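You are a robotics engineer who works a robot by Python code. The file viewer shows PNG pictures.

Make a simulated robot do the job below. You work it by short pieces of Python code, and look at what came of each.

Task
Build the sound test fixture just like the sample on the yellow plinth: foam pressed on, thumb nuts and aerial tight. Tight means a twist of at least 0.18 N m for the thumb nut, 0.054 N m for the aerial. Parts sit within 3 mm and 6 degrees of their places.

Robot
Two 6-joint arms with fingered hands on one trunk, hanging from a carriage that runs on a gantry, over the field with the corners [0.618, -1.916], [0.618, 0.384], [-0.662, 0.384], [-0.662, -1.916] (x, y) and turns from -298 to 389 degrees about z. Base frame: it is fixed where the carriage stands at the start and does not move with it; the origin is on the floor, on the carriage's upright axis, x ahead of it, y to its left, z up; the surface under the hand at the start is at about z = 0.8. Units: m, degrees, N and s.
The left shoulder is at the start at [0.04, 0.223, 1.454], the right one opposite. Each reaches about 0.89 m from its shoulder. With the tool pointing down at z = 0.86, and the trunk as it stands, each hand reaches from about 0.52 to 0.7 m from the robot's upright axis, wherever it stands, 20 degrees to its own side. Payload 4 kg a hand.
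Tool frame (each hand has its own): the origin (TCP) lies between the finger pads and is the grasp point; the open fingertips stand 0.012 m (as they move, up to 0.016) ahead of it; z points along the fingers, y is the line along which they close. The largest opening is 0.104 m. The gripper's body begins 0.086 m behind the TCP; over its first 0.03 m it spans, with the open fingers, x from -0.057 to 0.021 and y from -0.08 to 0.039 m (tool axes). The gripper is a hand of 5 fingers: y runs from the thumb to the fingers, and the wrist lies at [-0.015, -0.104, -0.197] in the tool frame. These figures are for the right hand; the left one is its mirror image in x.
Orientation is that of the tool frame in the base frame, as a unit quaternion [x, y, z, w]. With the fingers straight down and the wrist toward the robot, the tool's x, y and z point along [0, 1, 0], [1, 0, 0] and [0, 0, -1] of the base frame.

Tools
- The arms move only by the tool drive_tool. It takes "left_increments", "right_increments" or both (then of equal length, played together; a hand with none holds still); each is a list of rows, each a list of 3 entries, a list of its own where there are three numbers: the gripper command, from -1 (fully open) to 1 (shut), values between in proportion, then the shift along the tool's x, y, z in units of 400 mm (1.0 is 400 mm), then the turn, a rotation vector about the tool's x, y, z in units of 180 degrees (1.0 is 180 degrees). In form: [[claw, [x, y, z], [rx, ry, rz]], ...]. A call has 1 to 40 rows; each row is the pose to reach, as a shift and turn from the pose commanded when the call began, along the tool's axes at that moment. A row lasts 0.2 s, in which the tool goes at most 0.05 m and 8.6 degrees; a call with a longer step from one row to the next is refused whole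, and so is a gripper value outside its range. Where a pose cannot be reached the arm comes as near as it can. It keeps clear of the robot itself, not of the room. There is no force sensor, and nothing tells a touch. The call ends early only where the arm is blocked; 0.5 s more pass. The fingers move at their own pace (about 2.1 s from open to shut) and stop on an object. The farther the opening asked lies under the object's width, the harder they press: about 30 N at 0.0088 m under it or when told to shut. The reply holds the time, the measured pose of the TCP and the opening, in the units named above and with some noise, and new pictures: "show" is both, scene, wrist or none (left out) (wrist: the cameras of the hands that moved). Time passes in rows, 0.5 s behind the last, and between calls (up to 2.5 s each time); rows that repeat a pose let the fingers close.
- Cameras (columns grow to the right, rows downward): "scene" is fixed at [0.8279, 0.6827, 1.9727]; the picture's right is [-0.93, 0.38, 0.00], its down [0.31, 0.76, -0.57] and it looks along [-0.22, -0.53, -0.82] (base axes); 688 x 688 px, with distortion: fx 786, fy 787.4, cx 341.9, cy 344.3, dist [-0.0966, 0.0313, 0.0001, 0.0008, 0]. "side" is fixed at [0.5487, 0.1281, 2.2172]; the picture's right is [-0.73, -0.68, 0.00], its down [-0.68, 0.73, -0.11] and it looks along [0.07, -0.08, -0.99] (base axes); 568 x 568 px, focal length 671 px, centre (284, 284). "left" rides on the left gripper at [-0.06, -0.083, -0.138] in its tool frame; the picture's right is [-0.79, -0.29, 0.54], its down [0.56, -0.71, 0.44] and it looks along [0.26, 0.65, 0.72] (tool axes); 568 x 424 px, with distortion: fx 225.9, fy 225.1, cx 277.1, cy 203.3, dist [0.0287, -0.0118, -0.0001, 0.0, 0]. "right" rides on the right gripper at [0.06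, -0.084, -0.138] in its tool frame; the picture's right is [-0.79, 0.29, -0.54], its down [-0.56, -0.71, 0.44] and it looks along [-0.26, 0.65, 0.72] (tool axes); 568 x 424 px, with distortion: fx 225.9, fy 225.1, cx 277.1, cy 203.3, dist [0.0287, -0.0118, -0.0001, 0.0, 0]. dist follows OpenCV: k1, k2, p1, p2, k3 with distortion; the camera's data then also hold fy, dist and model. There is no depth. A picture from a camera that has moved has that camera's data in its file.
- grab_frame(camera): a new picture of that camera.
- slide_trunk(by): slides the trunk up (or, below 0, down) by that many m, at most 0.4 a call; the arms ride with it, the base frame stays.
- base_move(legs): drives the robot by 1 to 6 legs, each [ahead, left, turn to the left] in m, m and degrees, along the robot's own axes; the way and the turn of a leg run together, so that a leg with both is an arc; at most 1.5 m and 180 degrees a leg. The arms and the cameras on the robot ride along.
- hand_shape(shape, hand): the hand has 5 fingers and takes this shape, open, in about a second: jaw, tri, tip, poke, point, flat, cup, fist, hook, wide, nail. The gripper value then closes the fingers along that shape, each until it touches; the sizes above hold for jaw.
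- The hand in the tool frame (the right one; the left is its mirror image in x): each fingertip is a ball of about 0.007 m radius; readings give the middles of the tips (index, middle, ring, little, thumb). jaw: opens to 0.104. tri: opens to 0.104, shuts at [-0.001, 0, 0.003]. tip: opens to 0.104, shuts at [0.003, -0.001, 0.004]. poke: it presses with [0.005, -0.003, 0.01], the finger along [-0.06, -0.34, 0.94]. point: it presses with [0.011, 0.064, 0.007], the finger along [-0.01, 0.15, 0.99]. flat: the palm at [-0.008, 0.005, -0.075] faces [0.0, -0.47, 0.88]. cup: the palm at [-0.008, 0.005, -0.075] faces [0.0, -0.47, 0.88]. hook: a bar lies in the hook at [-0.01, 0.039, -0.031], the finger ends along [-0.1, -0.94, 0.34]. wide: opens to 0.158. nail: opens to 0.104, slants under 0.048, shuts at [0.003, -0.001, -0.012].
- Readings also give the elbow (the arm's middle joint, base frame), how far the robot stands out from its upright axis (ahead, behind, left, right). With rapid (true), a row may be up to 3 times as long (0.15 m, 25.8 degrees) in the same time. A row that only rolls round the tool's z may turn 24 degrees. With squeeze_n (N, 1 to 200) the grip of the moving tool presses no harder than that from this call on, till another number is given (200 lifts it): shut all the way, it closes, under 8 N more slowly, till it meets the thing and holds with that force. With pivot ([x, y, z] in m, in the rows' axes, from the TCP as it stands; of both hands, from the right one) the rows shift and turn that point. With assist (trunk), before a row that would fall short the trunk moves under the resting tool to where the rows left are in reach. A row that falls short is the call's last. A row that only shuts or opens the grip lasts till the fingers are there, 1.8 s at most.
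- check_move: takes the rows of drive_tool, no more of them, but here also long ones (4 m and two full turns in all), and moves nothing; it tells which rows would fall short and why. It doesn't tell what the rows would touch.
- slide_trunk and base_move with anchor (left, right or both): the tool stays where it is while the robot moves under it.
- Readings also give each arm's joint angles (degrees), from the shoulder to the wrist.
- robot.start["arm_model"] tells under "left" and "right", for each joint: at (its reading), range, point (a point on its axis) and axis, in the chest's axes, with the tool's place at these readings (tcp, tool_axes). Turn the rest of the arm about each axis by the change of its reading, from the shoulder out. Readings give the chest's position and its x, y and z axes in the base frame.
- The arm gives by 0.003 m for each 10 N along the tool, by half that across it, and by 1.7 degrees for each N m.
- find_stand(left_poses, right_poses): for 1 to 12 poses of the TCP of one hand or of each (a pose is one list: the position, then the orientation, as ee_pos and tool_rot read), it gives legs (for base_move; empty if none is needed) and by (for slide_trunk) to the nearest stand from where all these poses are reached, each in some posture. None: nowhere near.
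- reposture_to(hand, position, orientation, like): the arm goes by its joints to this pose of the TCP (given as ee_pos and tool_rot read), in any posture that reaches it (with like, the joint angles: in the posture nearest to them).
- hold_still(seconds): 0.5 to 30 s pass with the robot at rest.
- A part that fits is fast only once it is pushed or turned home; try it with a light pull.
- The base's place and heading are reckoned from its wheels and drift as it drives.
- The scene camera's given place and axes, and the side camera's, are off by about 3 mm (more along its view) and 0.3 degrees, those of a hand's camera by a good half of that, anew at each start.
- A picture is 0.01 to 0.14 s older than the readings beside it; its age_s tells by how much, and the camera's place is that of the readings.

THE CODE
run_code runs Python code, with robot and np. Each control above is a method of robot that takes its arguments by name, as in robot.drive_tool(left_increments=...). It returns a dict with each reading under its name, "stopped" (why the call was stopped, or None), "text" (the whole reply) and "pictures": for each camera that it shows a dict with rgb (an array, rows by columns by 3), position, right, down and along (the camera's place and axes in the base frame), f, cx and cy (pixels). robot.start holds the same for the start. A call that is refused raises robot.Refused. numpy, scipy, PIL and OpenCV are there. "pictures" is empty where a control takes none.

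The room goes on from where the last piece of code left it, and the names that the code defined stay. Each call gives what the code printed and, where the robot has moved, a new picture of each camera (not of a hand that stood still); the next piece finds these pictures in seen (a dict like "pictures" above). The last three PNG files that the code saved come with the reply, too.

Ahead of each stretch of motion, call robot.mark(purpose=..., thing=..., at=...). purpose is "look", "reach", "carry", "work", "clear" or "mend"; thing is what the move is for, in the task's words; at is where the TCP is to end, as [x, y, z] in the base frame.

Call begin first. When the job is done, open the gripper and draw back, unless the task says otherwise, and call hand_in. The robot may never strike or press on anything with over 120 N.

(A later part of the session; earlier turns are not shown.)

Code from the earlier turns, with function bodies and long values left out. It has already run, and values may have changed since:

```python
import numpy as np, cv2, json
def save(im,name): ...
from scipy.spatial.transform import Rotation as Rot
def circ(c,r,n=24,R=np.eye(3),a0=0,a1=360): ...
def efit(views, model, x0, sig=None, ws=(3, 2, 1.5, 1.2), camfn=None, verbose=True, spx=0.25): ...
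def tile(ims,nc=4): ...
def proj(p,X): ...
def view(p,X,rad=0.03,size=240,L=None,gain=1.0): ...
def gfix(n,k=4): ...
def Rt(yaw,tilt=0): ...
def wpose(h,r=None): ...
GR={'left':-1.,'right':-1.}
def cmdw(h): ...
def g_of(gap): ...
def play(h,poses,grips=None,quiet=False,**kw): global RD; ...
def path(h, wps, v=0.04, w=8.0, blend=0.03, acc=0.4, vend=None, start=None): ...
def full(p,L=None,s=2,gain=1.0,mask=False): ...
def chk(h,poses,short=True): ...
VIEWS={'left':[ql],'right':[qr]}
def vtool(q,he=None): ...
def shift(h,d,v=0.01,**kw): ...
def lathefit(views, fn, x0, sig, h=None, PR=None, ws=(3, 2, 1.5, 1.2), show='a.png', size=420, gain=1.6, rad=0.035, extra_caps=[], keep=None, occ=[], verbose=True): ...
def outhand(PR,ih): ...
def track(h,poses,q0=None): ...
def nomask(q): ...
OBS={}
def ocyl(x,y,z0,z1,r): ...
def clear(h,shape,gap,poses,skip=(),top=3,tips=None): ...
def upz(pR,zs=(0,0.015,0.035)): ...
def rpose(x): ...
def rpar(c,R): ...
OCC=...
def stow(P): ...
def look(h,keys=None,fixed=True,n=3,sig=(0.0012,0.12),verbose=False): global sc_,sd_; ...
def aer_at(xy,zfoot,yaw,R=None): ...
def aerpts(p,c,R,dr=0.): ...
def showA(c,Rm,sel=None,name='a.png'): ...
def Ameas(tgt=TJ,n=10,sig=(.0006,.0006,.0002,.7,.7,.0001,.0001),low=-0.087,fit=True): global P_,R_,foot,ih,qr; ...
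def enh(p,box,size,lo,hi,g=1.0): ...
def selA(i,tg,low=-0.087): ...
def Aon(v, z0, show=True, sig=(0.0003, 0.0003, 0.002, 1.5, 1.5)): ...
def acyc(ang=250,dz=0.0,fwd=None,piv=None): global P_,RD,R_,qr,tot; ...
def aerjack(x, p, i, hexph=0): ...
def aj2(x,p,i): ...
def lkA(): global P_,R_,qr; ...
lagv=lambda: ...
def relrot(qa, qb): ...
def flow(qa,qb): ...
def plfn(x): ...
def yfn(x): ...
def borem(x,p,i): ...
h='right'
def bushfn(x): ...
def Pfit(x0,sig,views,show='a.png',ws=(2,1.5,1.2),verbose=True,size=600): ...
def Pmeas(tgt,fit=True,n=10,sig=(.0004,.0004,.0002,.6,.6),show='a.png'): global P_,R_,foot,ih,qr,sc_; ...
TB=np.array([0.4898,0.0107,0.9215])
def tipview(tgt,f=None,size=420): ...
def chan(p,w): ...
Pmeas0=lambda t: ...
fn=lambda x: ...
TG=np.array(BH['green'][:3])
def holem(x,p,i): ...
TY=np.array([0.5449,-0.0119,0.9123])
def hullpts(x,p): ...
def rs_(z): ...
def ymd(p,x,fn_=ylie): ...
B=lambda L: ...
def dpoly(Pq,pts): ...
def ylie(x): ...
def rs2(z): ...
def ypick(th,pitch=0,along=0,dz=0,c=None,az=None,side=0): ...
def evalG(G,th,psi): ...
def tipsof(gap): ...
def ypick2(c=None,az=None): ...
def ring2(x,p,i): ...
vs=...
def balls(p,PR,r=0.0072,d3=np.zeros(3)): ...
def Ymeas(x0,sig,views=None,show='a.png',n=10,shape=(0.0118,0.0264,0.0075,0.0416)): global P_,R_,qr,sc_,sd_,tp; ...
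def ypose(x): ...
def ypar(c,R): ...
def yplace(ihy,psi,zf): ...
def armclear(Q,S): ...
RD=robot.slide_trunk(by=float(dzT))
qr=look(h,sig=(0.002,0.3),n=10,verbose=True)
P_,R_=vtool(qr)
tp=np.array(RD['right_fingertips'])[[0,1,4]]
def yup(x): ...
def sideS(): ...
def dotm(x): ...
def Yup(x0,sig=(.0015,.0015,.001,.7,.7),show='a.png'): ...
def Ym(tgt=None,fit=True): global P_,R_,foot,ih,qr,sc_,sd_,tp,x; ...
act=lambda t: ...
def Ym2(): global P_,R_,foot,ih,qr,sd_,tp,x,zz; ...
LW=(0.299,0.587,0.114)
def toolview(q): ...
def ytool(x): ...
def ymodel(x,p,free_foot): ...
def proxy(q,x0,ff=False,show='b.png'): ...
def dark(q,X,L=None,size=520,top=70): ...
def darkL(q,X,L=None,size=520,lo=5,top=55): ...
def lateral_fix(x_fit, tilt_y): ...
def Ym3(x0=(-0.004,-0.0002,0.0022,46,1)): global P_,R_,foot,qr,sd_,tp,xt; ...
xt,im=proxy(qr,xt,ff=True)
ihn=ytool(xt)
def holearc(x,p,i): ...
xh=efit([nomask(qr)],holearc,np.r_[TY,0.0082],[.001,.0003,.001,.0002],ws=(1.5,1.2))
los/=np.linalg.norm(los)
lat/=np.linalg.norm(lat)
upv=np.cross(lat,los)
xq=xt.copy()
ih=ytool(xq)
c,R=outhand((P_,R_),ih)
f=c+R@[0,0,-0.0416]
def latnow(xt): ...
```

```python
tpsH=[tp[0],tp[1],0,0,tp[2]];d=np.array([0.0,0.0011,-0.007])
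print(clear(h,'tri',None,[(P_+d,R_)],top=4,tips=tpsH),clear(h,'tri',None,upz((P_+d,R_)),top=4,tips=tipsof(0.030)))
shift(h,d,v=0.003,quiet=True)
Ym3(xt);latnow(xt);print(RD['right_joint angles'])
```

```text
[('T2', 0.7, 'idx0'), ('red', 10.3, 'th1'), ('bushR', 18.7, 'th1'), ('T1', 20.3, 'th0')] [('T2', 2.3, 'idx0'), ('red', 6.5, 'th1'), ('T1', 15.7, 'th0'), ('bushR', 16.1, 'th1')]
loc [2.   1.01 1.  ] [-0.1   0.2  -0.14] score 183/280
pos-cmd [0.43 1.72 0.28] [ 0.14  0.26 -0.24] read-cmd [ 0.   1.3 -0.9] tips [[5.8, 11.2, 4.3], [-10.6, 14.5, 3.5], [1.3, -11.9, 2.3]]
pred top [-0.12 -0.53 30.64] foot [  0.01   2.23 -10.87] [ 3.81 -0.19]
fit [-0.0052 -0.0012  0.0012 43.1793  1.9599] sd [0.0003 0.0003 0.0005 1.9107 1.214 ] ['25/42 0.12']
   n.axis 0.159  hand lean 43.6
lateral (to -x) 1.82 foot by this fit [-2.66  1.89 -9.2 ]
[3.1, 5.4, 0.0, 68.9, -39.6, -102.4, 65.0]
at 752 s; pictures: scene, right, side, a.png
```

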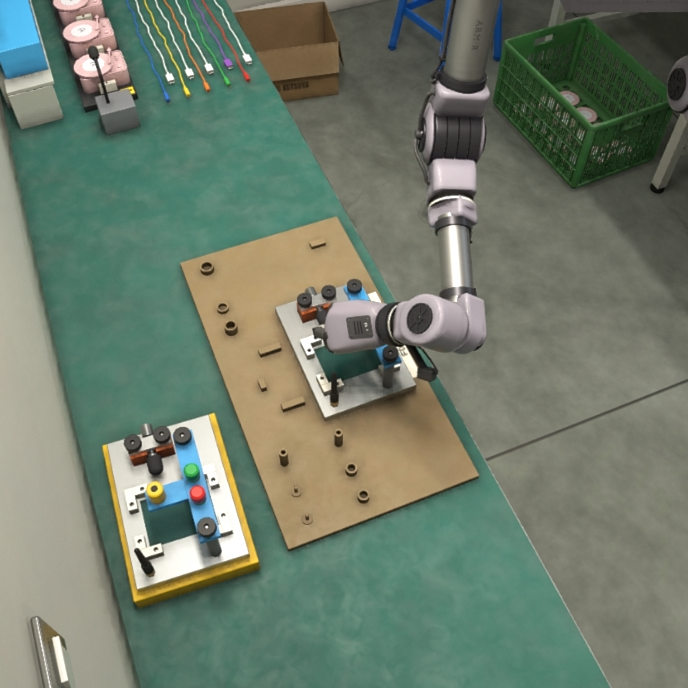

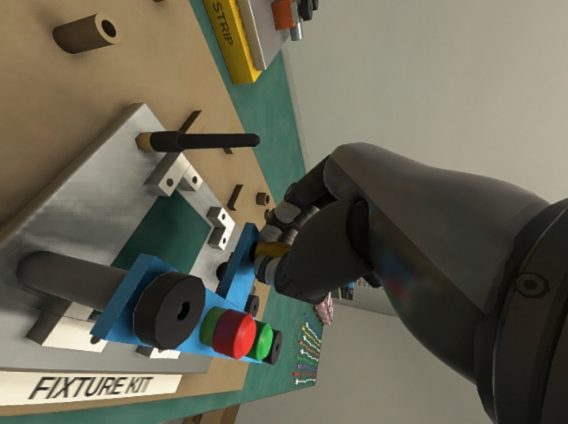

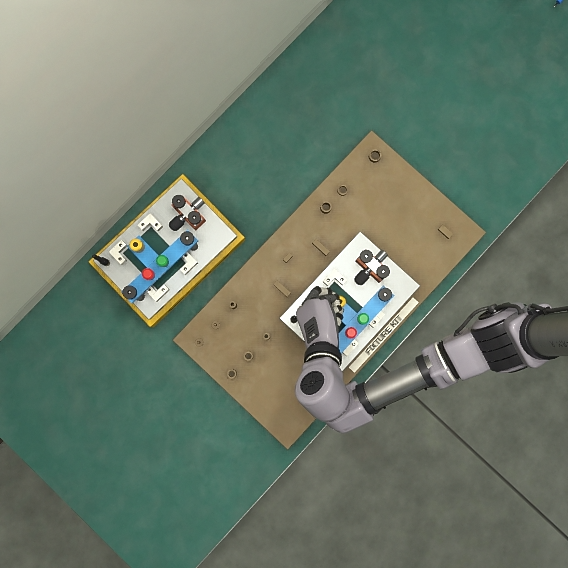

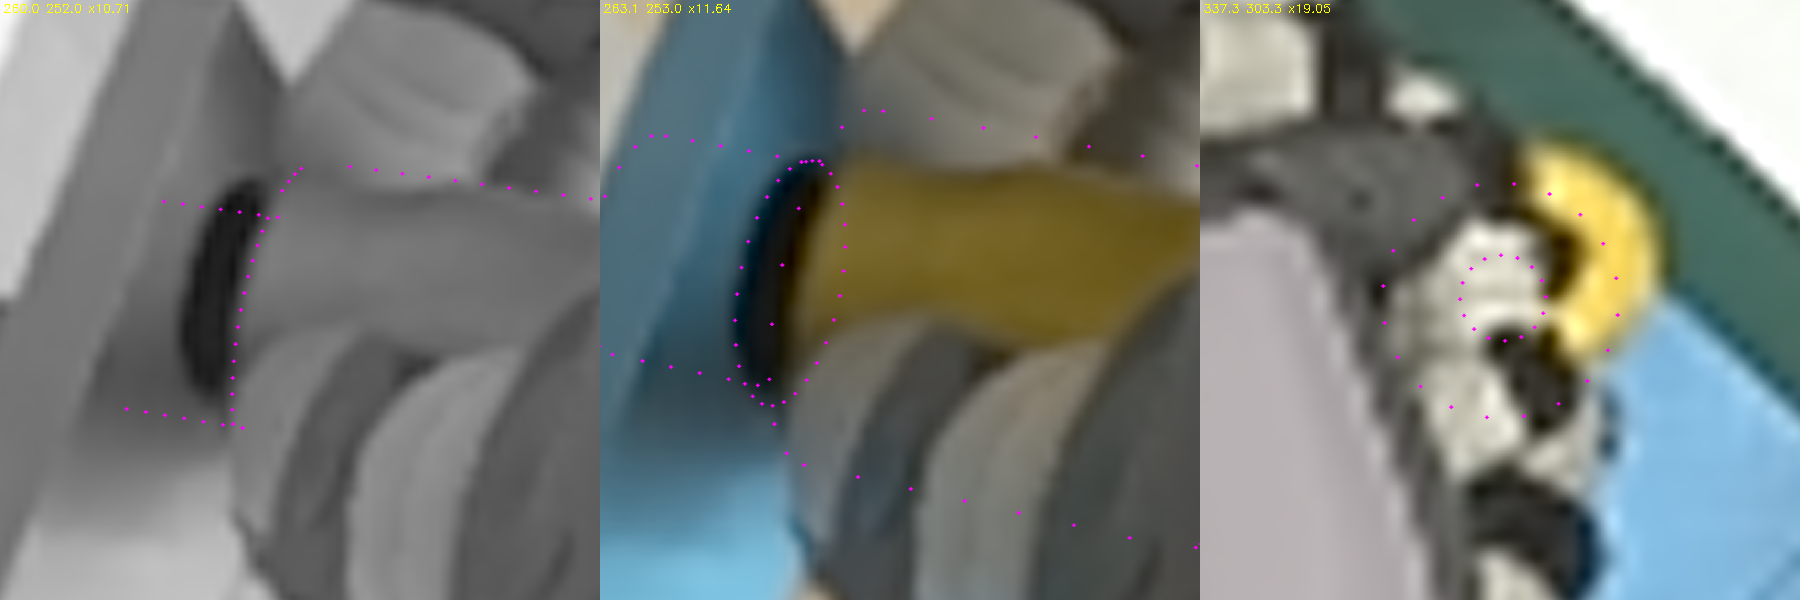

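```python
pc,Rc=cmdw(h)
robot.mark(purpose='clear',thing='yellow piece',at=[float(v) for v in pc+[0,0.02,0.06]])
play(h,[(pc,Rc)],[g_of(0.030)])
qr=look(h,sig=(0.002,0.3),n=12,verbose=True);P_,R_=vtool(qr);sd_=gfix('side',10);tp=np.array(RD['right_fingertips'])[[0,1,4]];print(tp*1000,(P_-pc)*1000)
xs_=np.r_[TY[:2],TY[2]+0.0264,0,0]
save(tile([view(qr,TY+[0,0,0.012],0.03,600,None,1.8),view(qr,TY+[0,0,0.012],0.03,600,ymd(qr,xs_,yup),1.8),view(sideS(),xs_[:3],0.03,600,[dotm(xs_),circ(xs_[:3],0.0118,20)],1.2)],3),'a.png')
```

```text
right t=753.6 pos [ 0.5456 -0.0091  0.9273] yaw -8.86 z-axis [-0.1178 -0.68   -0.7237] | meas-cmd mm [ 0.82  0.06 -0.23] deg [ 0.09  0.14 -0.24] gap 0.0312 stopped None
loc [0.68 1.39 0.88] [-0.13  0.25 -0.13] score 183/257
[[  6.6  21.8   3.4]
 [-10.2  22.9   3.1]
 [ -0.3 -22.3   3.2]] [ 0.3025  0.4226 -0.1006]
at 754 s; pictures: scene, right, side, a.png
```

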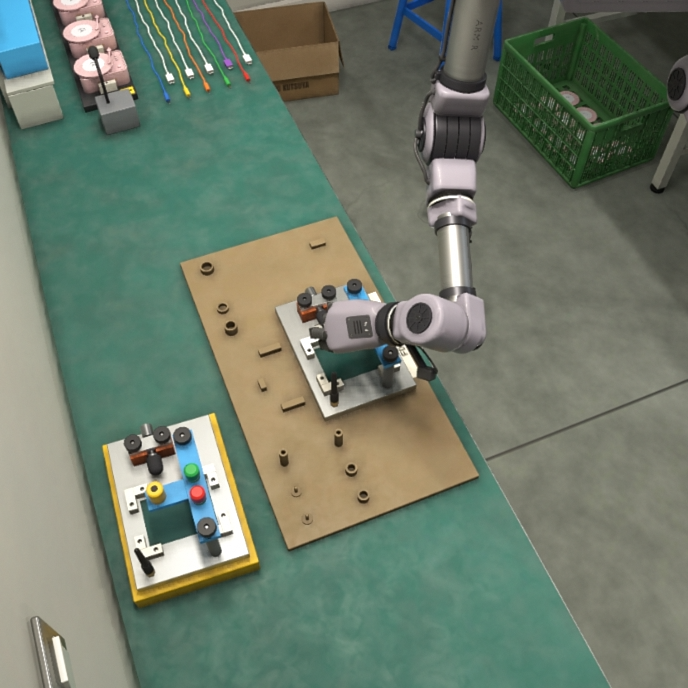

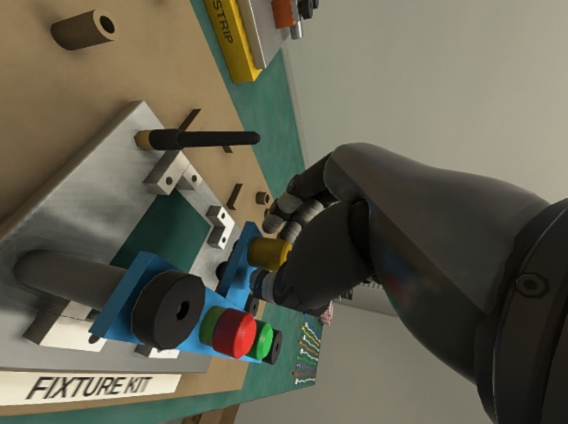

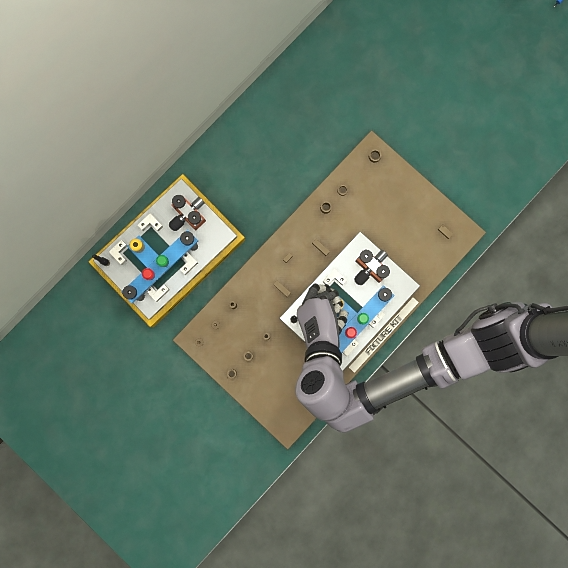

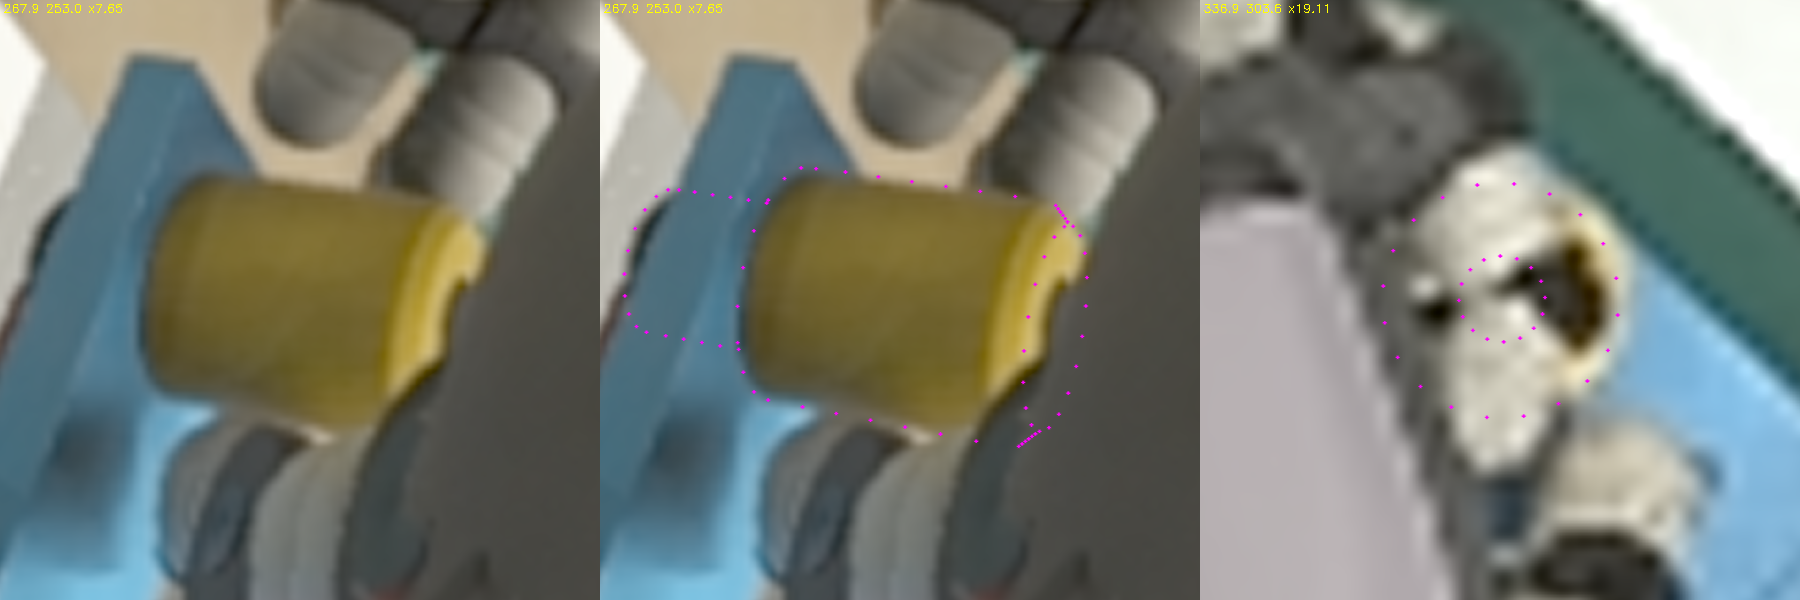

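```python
OBS['yel']=ocyl(*TY[:2],0.9123,0.941,0.0122);OCC.append('yel')
pc,Rc=cmdw(h)
for end,yw in(((0.42,-0.10,1.05),-10),((0.44,-0.14,1.05),-10),((0.46,-0.17,1.05),-5),((0.50,-0.20,1.05),0)):
    Re=Rt(yw);sl=lambda f:(Rot.from_rotvec(f*Rot.from_matrix(Re@Rc.T).as_rotvec())*Rot.from_matrix(Rc)).as_matrix()
    ps=path(h,[(pc+[0.001,0.008,0.035],Rc),(pc+[-0.01,-0.005,0.085],sl(0.4)),(np.array(end),Re)],v=0.03,w=7,blend=0.012)
    Q,m=track(h,ps);print(end,len(ps),m.round(0),Q[-1].round(0),clear(h,'tri',None,ps,top=3,tips=tipsof(0.031)),chk(h,ps).split('\n')[0])
```

```text
(0.42, -0.1, 1.05) 11 [11.  8.  7.  6.  7.  9. 12. 10.  5.  1. -2.] [-45. -12.   0. 135. -44. -80.  77.] [('yel', 3.6, 'mid0'), ('red', 10.9, 'th1'), ('T2', 11.1, 'idx0')] right hand would fall short: row 11 (row 11: the arm would meet the robot's body; short by 0.01 m and 2.0 degrees; the last pose is in reach with the trunk moved by 0.05 m; with assist the robot looks for a place from which the rows are in reach)
(0.44, -0.14, 1.05) 11 [11.  8.  7.  6.  7.  9. 12. 16. 11.  8.  7.] [-53.   1.   0. 137. -37. -80.  87.] [('yel', 3.7, 'mid0'), ('red', 11.3, 'th1'), ('T2', 11.6, 'idx0')] every row is in reach
(0.46, -0.17, 1.05) 11 [11.  8.  7.  7.  8. 11. 15. 13.  9.  7.  3.] [-63.  16.   0. 137. -31. -76.  99.] [('yel', 3.7, 'mid0'), ('red', 11.8, 'th1'), ('T2', 12.2, 'idx0')] every row is in reach
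(0.5, -0.2, 1.05) 12 [  11.    8.    8.    8.    9.   11.   15.   15.   11.    2. -262. -321.] [-66.  68.   0. 144. -42. -80. 159.] [('yel', 3.7, 'mid0'), ('red', 11.4, 'th1'), ('T2', 11.7, 'idx0')] right hand would fall short: row 11, 12 (row 11: joint 1 at its end (1 is at the shoulder); short by 0.018 m and 2.0 degrees; the last pose is in reach with the trunk moved by 0.1 m; with assist the robot looks for a place from which the rows are in reach)
at 754 s; pictures: scene, side
```

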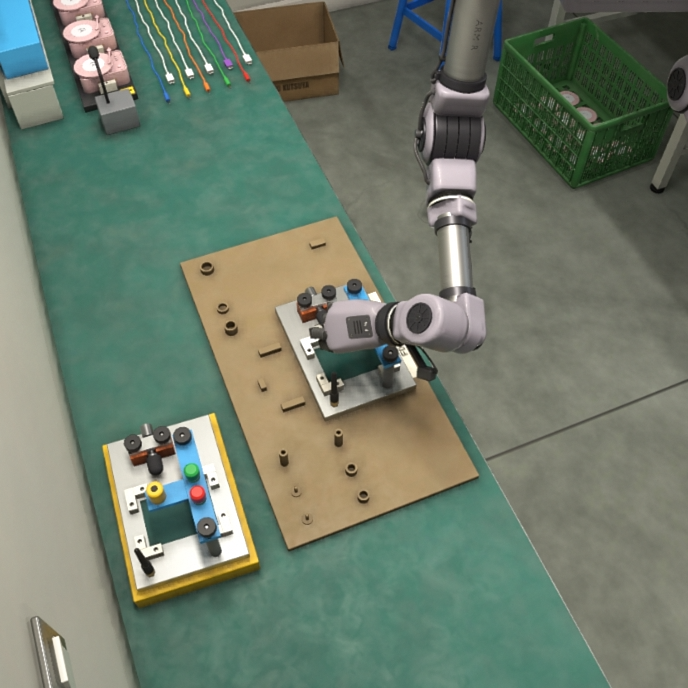

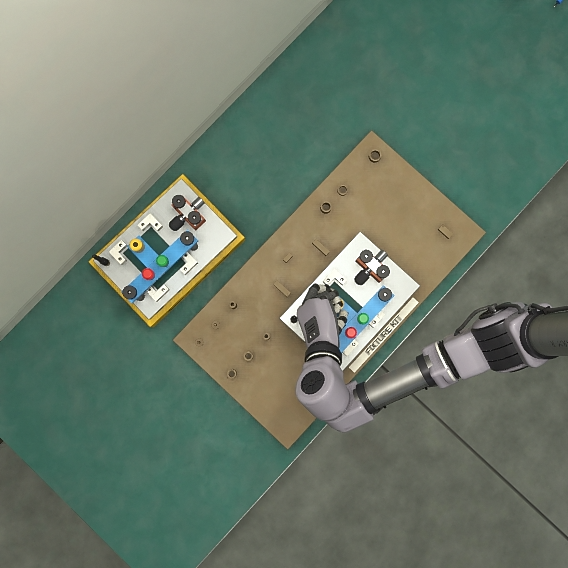

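```python
end=np.array([0.455,-0.135,1.035]);Re=Rt(-10)
ps=path(h,[(pc+[0.001,0.008,0.035],Rc),(pc+[-0.01,-0.005,0.085],sl(0.4)),(end,Re)],v=0.03,w=7,blend=0.012)
Q,m=track(h,ps);t=chk(h,ps);print(m.round(0),t,clear(h,'tri',None,ps,top=3,tips=tipsof(0.031)));assert t.startswith('every')
iu=[i for i,(p,R) in enumerate(ps) if p[2]>0.985][0];print(iu,clear(h,'tri',None,ps[iu-1:],top=3,tips=tipsof(0.104)))
robot.mark(purpose='clear',thing='yellow piece',at=[float(v) for v in end])
play(h,ps,[GR[h]]*iu+[-1.0]*(len(ps)-iu))
qr=look(h,sig=(0.002,0.3),n=12,verbose=True);P_,R_=vtool(qr);sd_=gfix('side',16);sc_=gfix('scene',16)
FC=np.array([0.535,-0.05,0.87]);SC=stow(FC)
save(tile([view(sd_,FC,0.16,800,None,1.1),view(sd_,SC,0.16,800,None,1.1)],2),'a.png')
save(tile([view(sc_,FC,0.16,800,None,1.2),view(sc_,SC,0.16,800,None,1.2)],2),'b.png')
save(full(qr,gain=1.3),'c.png')
```

```text
[11.  8.  7.  6.  7.  9. 12. 17. 14. 11. 10.] every row is in reach
right fingertips at the last pose, as now bent (base frame): [[0.477, -0.133, 1.031], [0.474, -0.149, 1.032], [0.443, -0.16, 1.091], [0.438, -0.175, 1.097], [0.433, -0.132, 1.032]] [('yel', 3.6, 'mid0'), ('red', 10.9, 'th1'), ('T2', 11.0, 'idx0')]
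3 [('red', 34.9, 'th0'), ('green', 38.1, 'th0'), ('yel', 45.6, 'idx0')]
right t=756.3 pos [ 0.4555 -0.1342  1.0345] yaw -10.00 z-axis [ 0.001  -0.0043 -1.    ] | meas-cmd mm [ 0.48  0.8  -0.45] deg [-0.25 -0.06  0.  ] gap 0.1015 stopped None
loc [1.45 1.01 0.48] [-0.05  0.25 -0.03] score 241/309
at 756 s; pictures: scene, right, side, a.png, b.png, c.png
```

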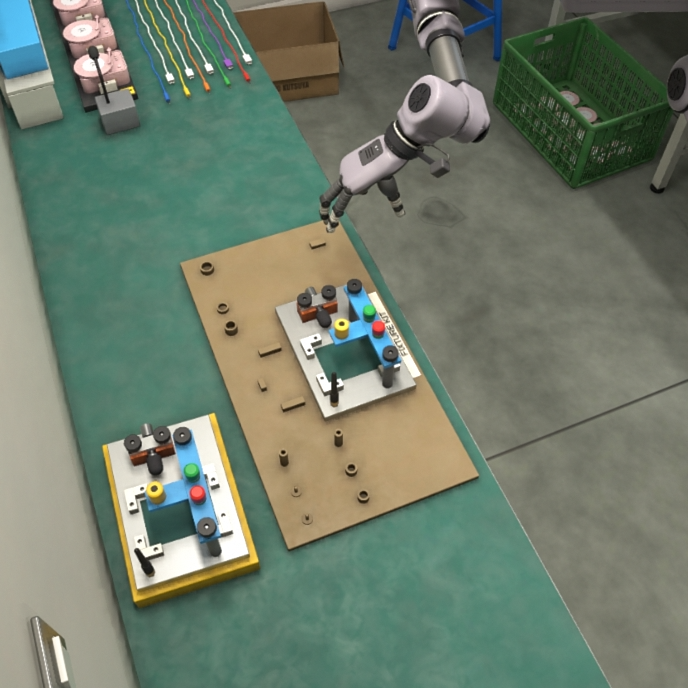

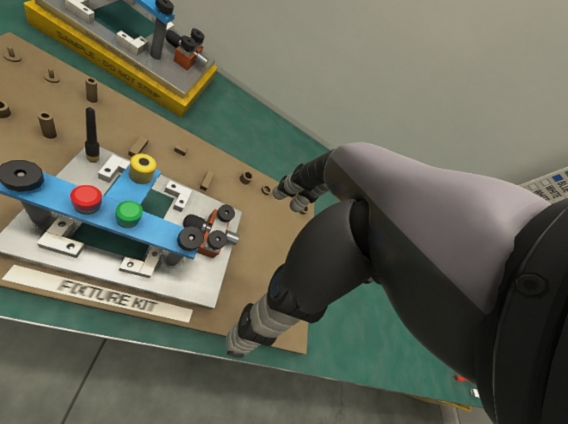

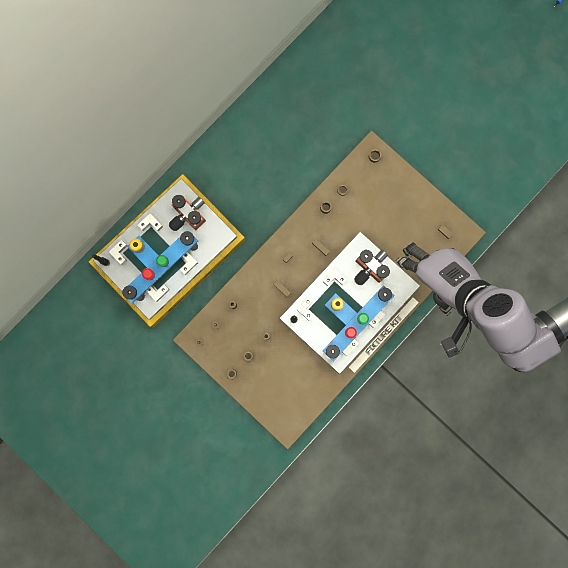

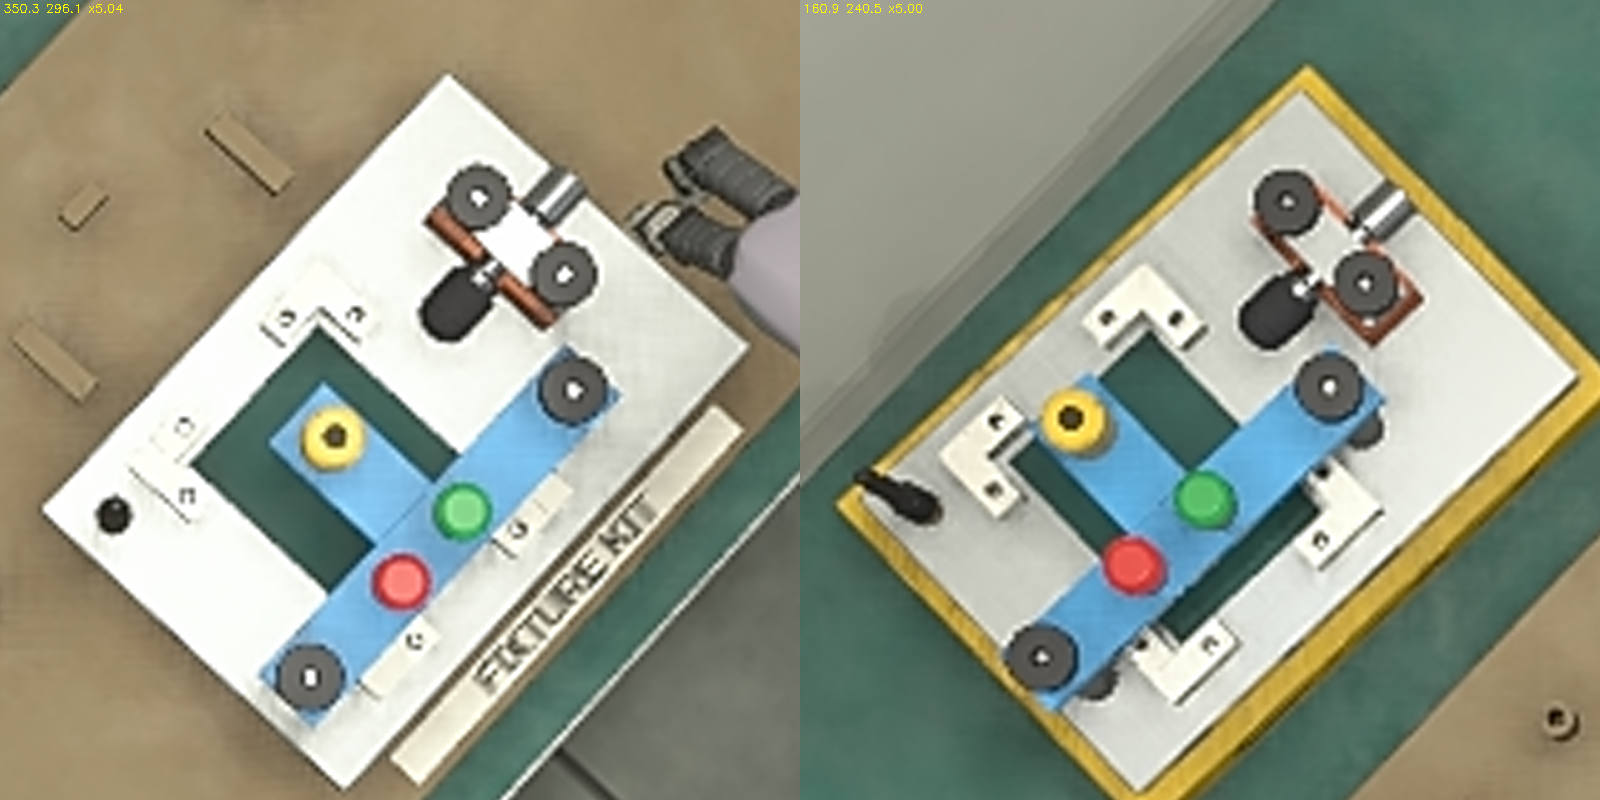

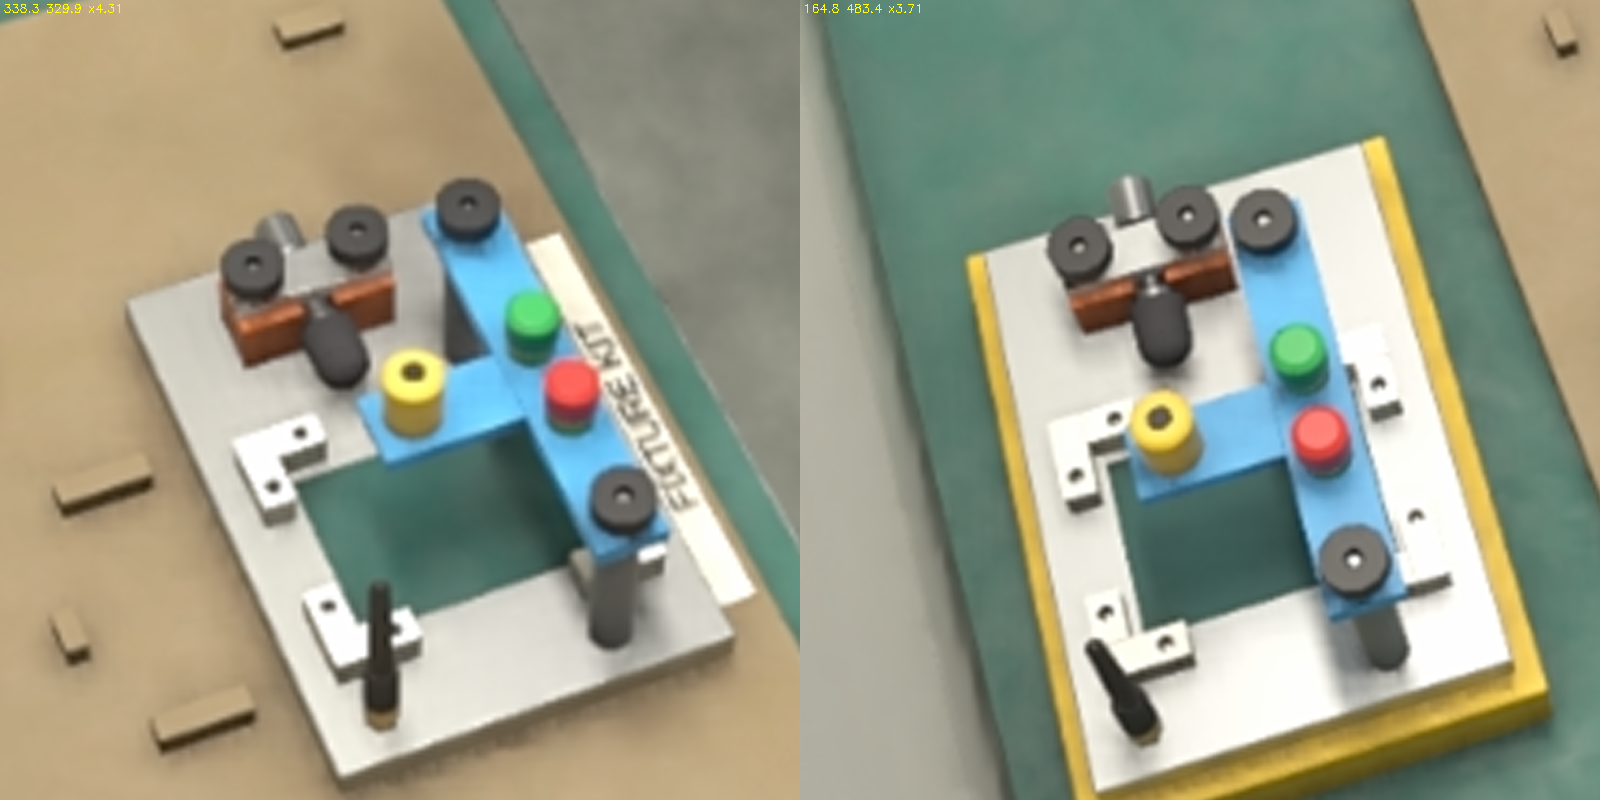

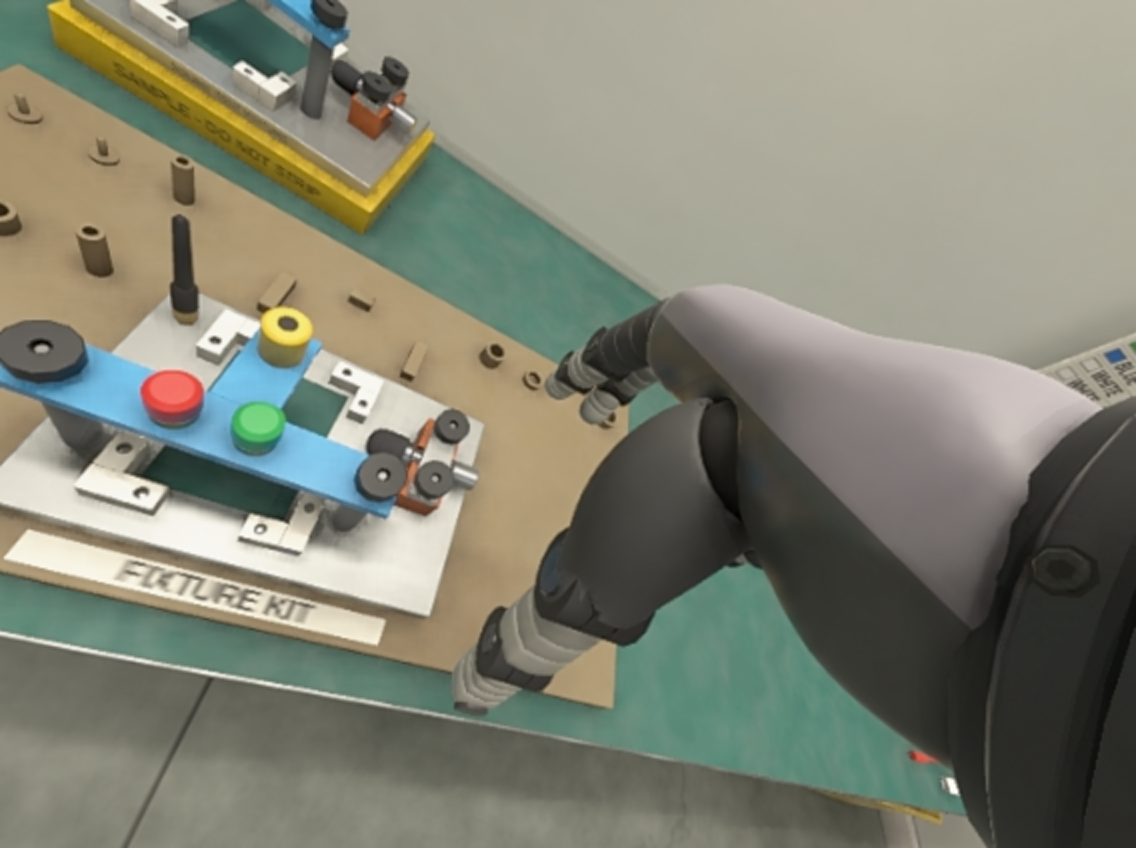

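```python
def nutfn(x):
    c,R=rpose(np.r_[x[:3],0,0]);return c,R,[(-0.008,0,0.0132,0.0132)],[(0,0.0132),(-0.008,0.0132)]
up3=lambda f_:(lambda x:f_(np.r_[x[:3],0,0]))
items=[('yellow',up3(yup),np.r_[TY[:2],0.9387],-0.0262),('red',up3(plfn),np.r_[TB[:2],0.934],-0.0126),('green',up3(plfn),np.r_[TG[:2],0.934],-0.0126),
 ('nut3',nutfn,np.array([0.4898,-0.0906,0.9262]),-1),('nut4',nutfn,np.array([0.4897,0.0592,0.9262]),-1),
 ('nut1',nutfn,np.r_[OBS['nut1'][1],OBS['nut1'][3]],-1),('nut2',nutfn,np.r_[OBS['nut2'][1],OBS['nut2'][3]],-1)]
ims=[]
for k,f_,x0,lo in items:
    r=[]
    for X0 in(x0,stow(x0)):
        kp=lambda Pw,i:Pw[:,2]>X0[2]+lo-0.0003
        xx=lathefit([sc_,sd_],f_,X0,(.002,.002,.002),ws=(2,1.5,1.2),show=None,keep=kp,verbose=False);r.append(xx)
        ims.append(view(sc_,xx-[0,0,0.008],0.025,220,ymd(sc_,xx,f_),1.3))
    print(k,'mine',r[0].round(4),'sample - mine (mm)',((r[1]-stow(r[0]))*1000).round(1))
save(tile(ims,6),'a.png')
xy_=lathefit([nomask(qr),sc_,sd_],yup,np.r_[TY[:2],0.9387,0,0],(.002,.002,.002,3,3),ws=(2,1.5,1.2),show='b.png',keep=lambda Pw,i:Pw[:,2]>TY[2]-0.0003)
# plan views of both, warped to the same frame at the height of the microphone and of the corners
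def plan(p,z,smp,res=0.0004):
    gx,gy=np.meshgrid(np.arange(0.62,0.44,-res),np.arange(0.09,-0.19,-res),indexing='ij');P=np.stack([gx.ravel(),gy.ravel(),np.full(gx.size,z)],1)
    uv=proj(p,stow(P) if smp else P).astype(np.float32).reshape(gx.shape+(2,));return cv2.remap(p['f32'].astype(np.float32),uv[...,0],uv[...,1],cv2.INTER_CUBIC)
save(np.vstack([np.hstack([plan(sd_,z,0),plan(sd_,z,1)]) for z in(0.8385,0.848)]),'c.png')
```

```text
yellow mine [ 0.5446 -0.0132  0.9398] sample - mine (mm) [1.2 1.7 1.5]
red mine [0.4883 0.0087 0.9333] sample - mine (mm) [1.9 1.9 2.1]
green mine [ 0.4895 -0.0267  0.9343] sample - mine (mm) [0.5 0.6 1.4]
nut3 mine [ 0.4896 -0.0909  0.9266] sample - mine (mm) [0.4 0.9 1.2]
nut4 mine [0.489  0.0589 0.927 ] sample - mine (mm) [0.9 1.  1.5]
nut1 mine [ 0.5675 -0.1308  0.8782] sample - mine (mm) [0.4 0.8 1. ]
nut2 mine [ 0.5216 -0.1309  0.8785] sample - mine (mm) [0.4 1.1 0.9]
fit [ 0.5446 -0.0114  0.9398 -4.2868  0.1487] sd [0.0001 0.0001 0.0002 0.0914 0.0284] ['38/55 0.38', '38/55 0.28', '47/55 0.14']
at 756 s; pictures: a.png, b.png, c.png
```

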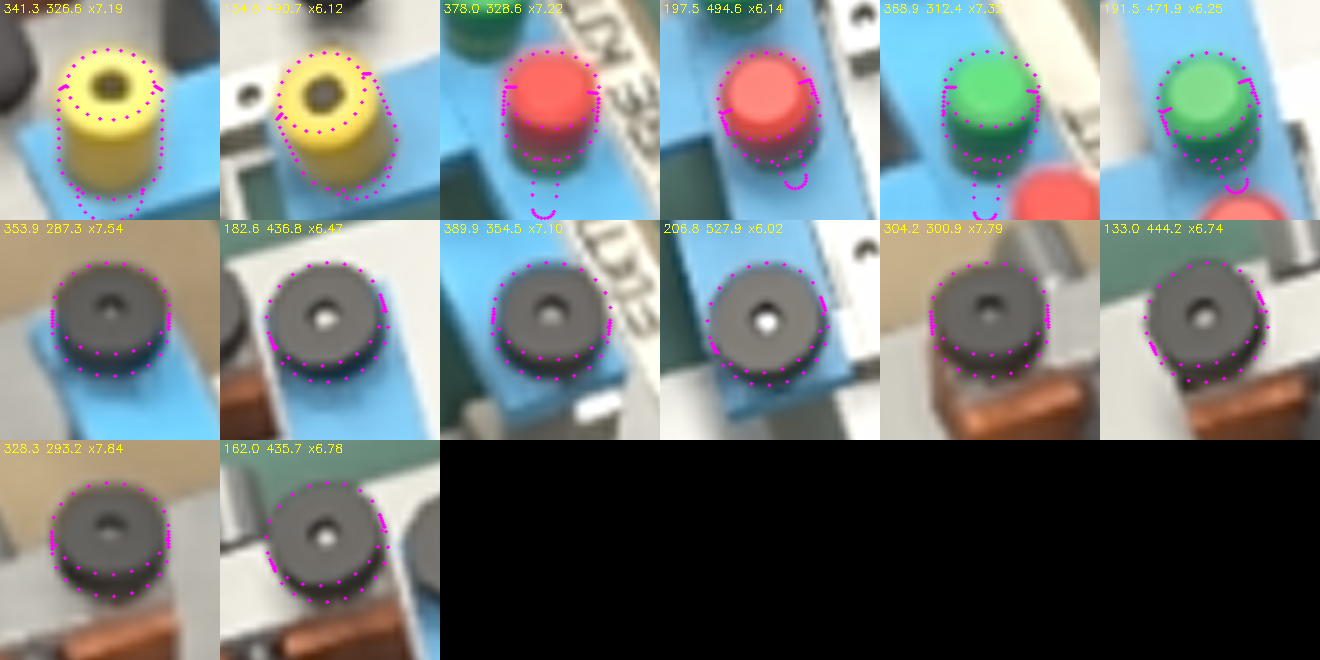

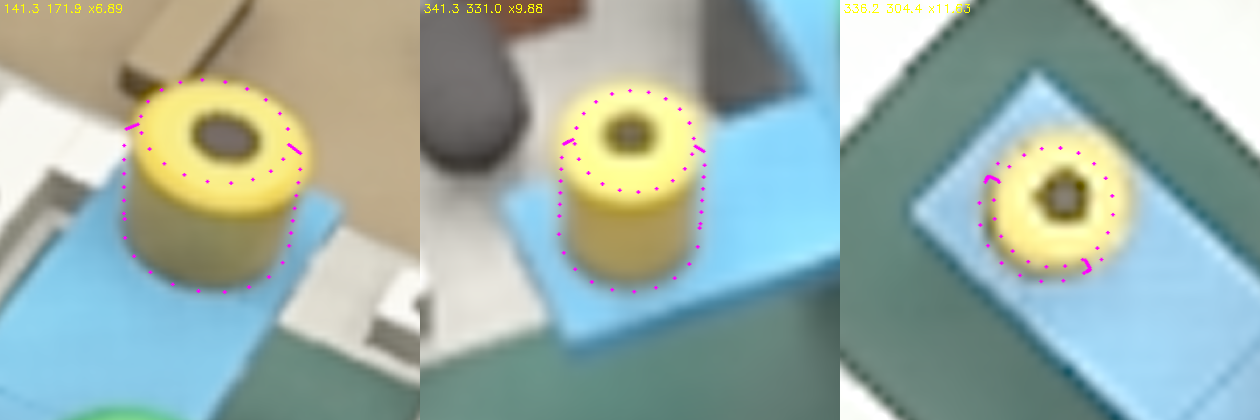

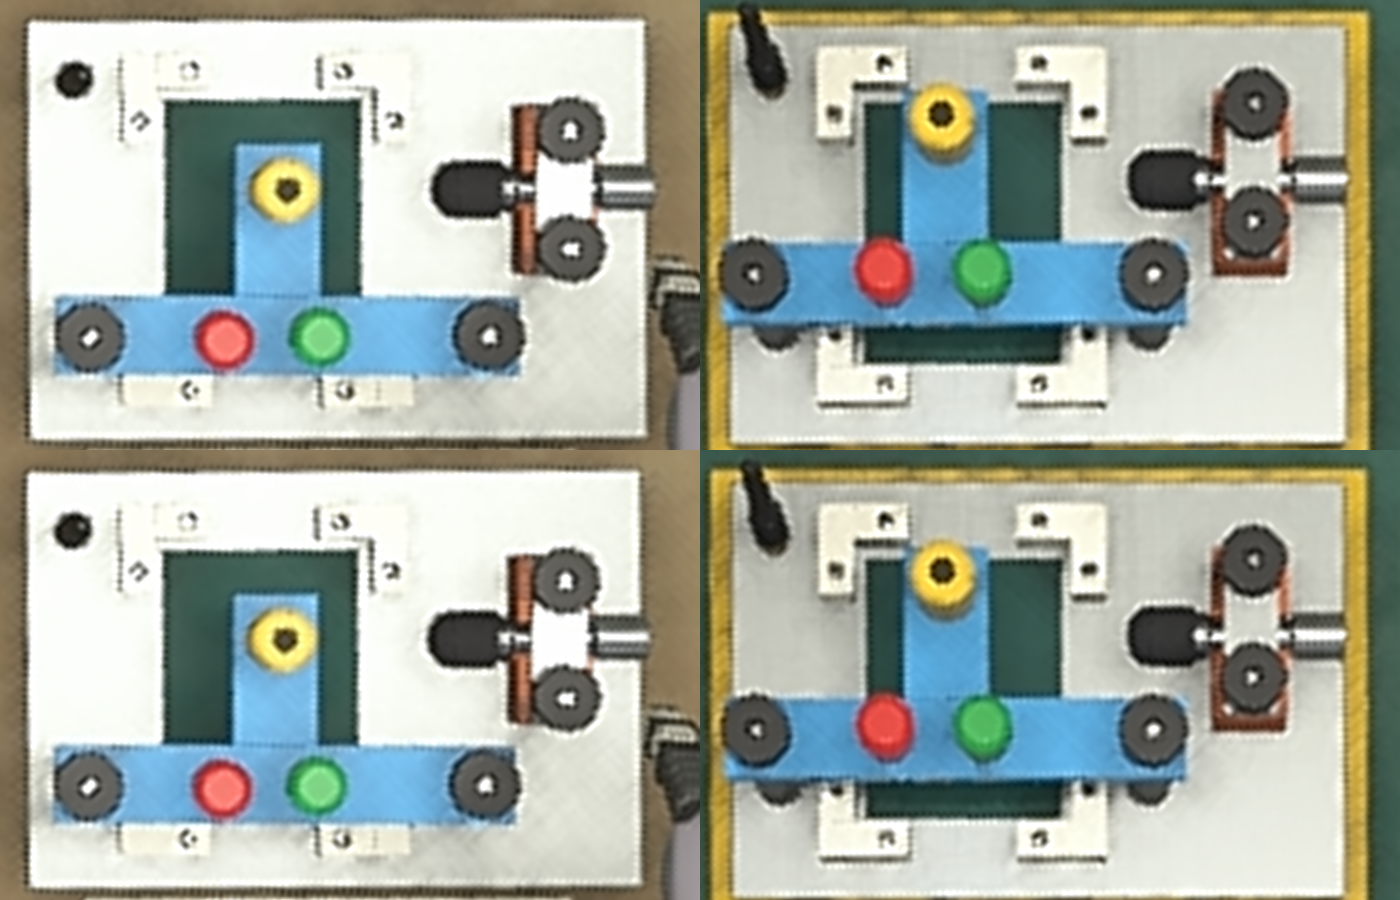

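```python
def redviews(X,n=4):
    o=[]
    for v in VIEWS['right'][-22:]:
        d=X-v['position']
        if d@v['along']>0.05 and np.linalg.norm(d)<0.27 and d[2]<-0.07:
            u=proj(v,X)[0]
            if 30<u[0]<262 and 30<u[1]<394 and v['f32'][int(u[1]),int(u[0]),0]>1.6*v['f32'][int(u[1]),int(u[0]),1]: o.append(v)
    return o
vs=redviews(np.r_[TB[:2],0.934]);print(len(vs));vs=[vs[0],vs[len(vs)//3],vs[-1]]
def plfn2(x):
    c,R=rpose(x);return c,R,[(-0.0124,0,x[5],x[5]),(0,0.002,x[5],0.0085)],[(0.002,0.0085),(-0.0124,x[5])]
xr2=lathefit([chan(v,(0.5,0.5,0)) if False else nomask(v) for v in vs],plfn2,np.r_[TB[:2],0.934,0,0,0.0107],(.002,.002,.001,2,2,.0002),ws=(2,1.5,1.2),show='a.png',rad=0.022)
print('red - bush bore (mm)',((xr2[:3]-TB)*1000).round(2))
def dm(x,p,i): return [circ(x[:3],x[3],20)]
xd=efit([nomask(qr),sc_,sideS()],dm,np.r_[TY[:2],0.9415,0.0043],[.002,.002,.002,.0005],ws=(2,1.5,1.2));print('yellow top dot - hole',((xd[:3]-TY)*1000).round(2))
ysd=efit([sc_,sd_],dm,np.r_[stow(xd[:3]),xd[3]],[.002,.002,.002,.0002],ws=(2,1.5,1.2));print('sample dot - mine',((ysd[:3]-stow(xd[:3]))*1000).round(2))
save(tile([view(p,xd[:3]-[0,0,0.012],0.03,450,dm(xd,p,0),1.3) for p in(qr,sc_,sideS())],3),'b.png')
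print(RD['right_finger_gap'],RD['left_finger_gap'],wpose('left')[0],wpose('right')[0])
```

```text
0
Traceback (most recent call last):
  File "code357", line 9, in <module>
    vs=redviews(np.r_[TB[:2],0.934]);print(len(vs));vs=[vs[0],vs[len(vs)//3],vs[-1]]
                                                        ~~^^^
IndexError: list index out of range
at 756 s; pictures: none, as the robot has not moved
```

```python
X=np.r_[TB[:2],0.934];N=len(VIEWS['right'])
cand=[]
for i in range(N-30,N):
    v=VIEWS['right'][i];d=X-v['position']
    if d@v['along']>0.05:
        u=proj(v,X)[0]
        if 20<u[0]<550 and 20<u[1]<404:
            px=v['f32'][int(u[1]),int(u[0])]
            if px[0]>1.6*px[1]: cand.append(i);print(i,u.round(0),px.round(0),v['position'].round(3))
def plfn2(x):
    c,R=rpose(x);return c,R,[(-0.0124,0,x[5],x[5]),(0,0.002,x[5],0.0085)],[(0.002,0.0085),(-0.0124,x[5])]
vs=[VIEWS['right'][i] for i in cand if proj(VIEWS['right'][i],X)[0][0]<245 and VIEWS['right'][i]['position'][2]>1.05];vs=[vs[0],vs[-2],vs[-1]]
xr2=lathefit([nomask(v) for v in vs],plfn2,np.r_[X,0,0,0.0107],(.002,.002,.001,2,2,.0002),ws=(2,1.5,1.2),show='a.png',rad=0.022)
print('red - bush bore (mm)',((xr2[:3]-TB)*1000).round(2))
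def dm(x,p,i): return [circ(x[:3],x[3],20)]
xd=efit([nomask(qr),sc_,sideS()],dm,np.r_[TY[:2],0.9415,0.0043],[.002,.002,.002,.0005],ws=(2,1.5,1.2));print('yellow top dot - hole',((xd[:3]-TY)*1000).round(2))
ysd=efit([sc_,sd_],dm,np.r_[stow(xd[:3]),xd[3]],[.002,.002,.002,.0002],ws=(2,1.5,1.2));print('sample dot - mine',((ysd[:3]-stow(xd[:3]))*1000).round(2))
save(tile([view(p,xd[:3]-[0,0,0.012],0.03,450,dm(xd,p,0),1.3) for p in(qr,sc_,sideS())],3),'b.png')
print(RD['right_finger_gap'],RD['left_finger_gap'],wpose('left')[0],wpose('right')[0])
```

```text
188 [279. 253.] [79. 19. 14.] [0.425 0.098 1.068]
191 [215. 252.] [209.  66.  57.] [0.42  0.062 1.106]
192 [217. 253.] [203.  64.  54.] [0.419 0.062 1.103]
193 [220. 250.] [202.  63.  54.] [0.419 0.062 1.098]
194 [237. 237.] [203.  60.  50.] [0.419 0.061 1.067]
204 [219. 323.] [212. 110. 100.] [0.485 0.154 0.954]
205 [232. 332.] [190.  95.  86.] [0.486 0.155 0.943]
206 [240. 335.] [119.  30.  26.] [0.487 0.157 0.938]
207 [239. 337.] [203. 103.  94.] [0.487 0.156 0.948]
208 [238. 335.] [246. 145. 133.] [0.486 0.155 0.959]
209 [238. 336.] [244. 145. 132.] [0.487 0.154 0.96 ]
210 [233. 334.] [232. 121. 108.] [0.487 0.153 0.973]
211 [224. 327.] [236.  84.  73.] [0.486 0.145 1.002]
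212 [224. 327.] [232.  84.  73.] [0.487 0.143 1.   ]
213 [230. 330.] [239.  89.  79.] [0.487 0.142 0.996]
214 [244. 333.] [238. 107.  96.] [0.486 0.144 0.989]
215 [244. 333.] [239. 109.  98.] [0.486 0.143 0.988]
216 [ 86. 194.] [242.  88.  78.] [ 0.385 -0.058  1.175]
fit [ 0.4893  0.0101  0.9352 -1.2108  1.3834  0.0108] sd [0.0001 0.0001 0.0002 0.4441 0.5084 0.    ] ['35/55 0.18', '38/55 0.26', '38/55 0.18']
red - bush bore (mm) [-0.46 -0.58 13.75]
fit [ 0.5446 -0.0128  0.9413  0.0046] sd [0.0001 0.0001 0.0002 0.0001] ['20/20 0.15', '20/20 0.12', '20/20 0.10']
yellow top dot - hole [-0.3  -0.89 29.  ]
fit [0.9    0.1677 0.9646 0.0047] sd [0.0001 0.0001 0.0003 0.0001] ['20/20 0.07', '20/20 0.03']
sample dot - mine [1.   1.51 0.72]
0.1015 0.0971 [-0.1372  0.3165  1.0268] [ 0.4555 -0.1342  1.0345]
at 756 s; pictures: a.png, b.png
```

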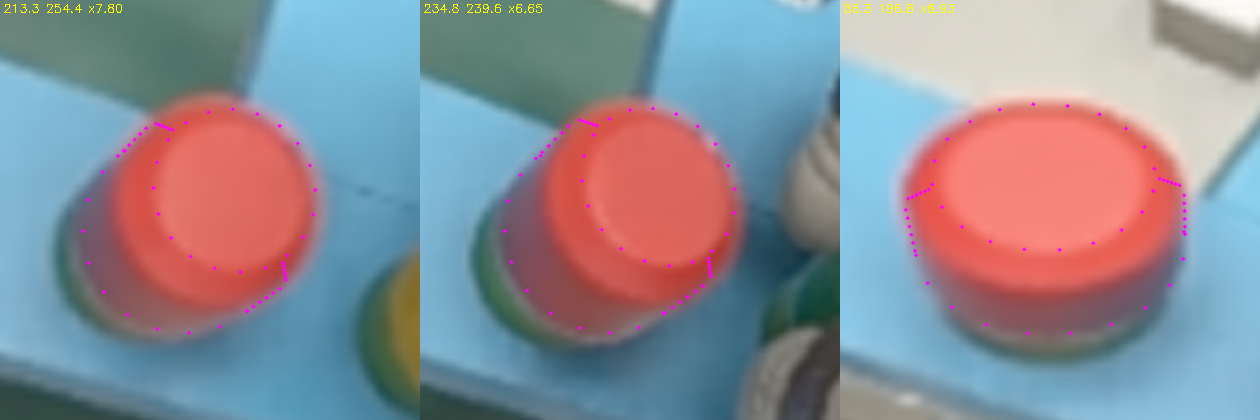

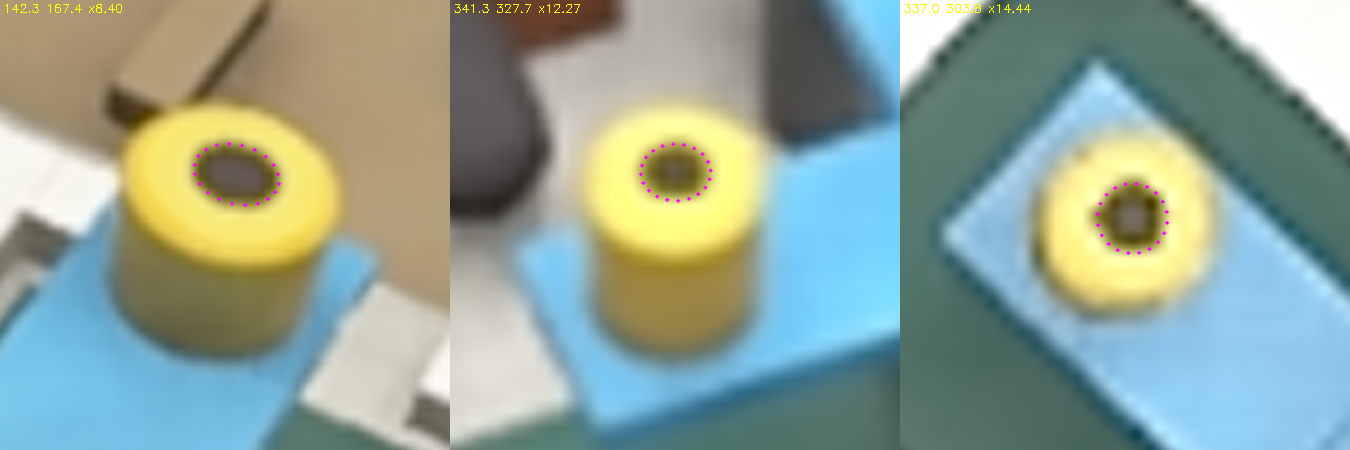

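Request:
hand_in()

```text
Handed in.
```

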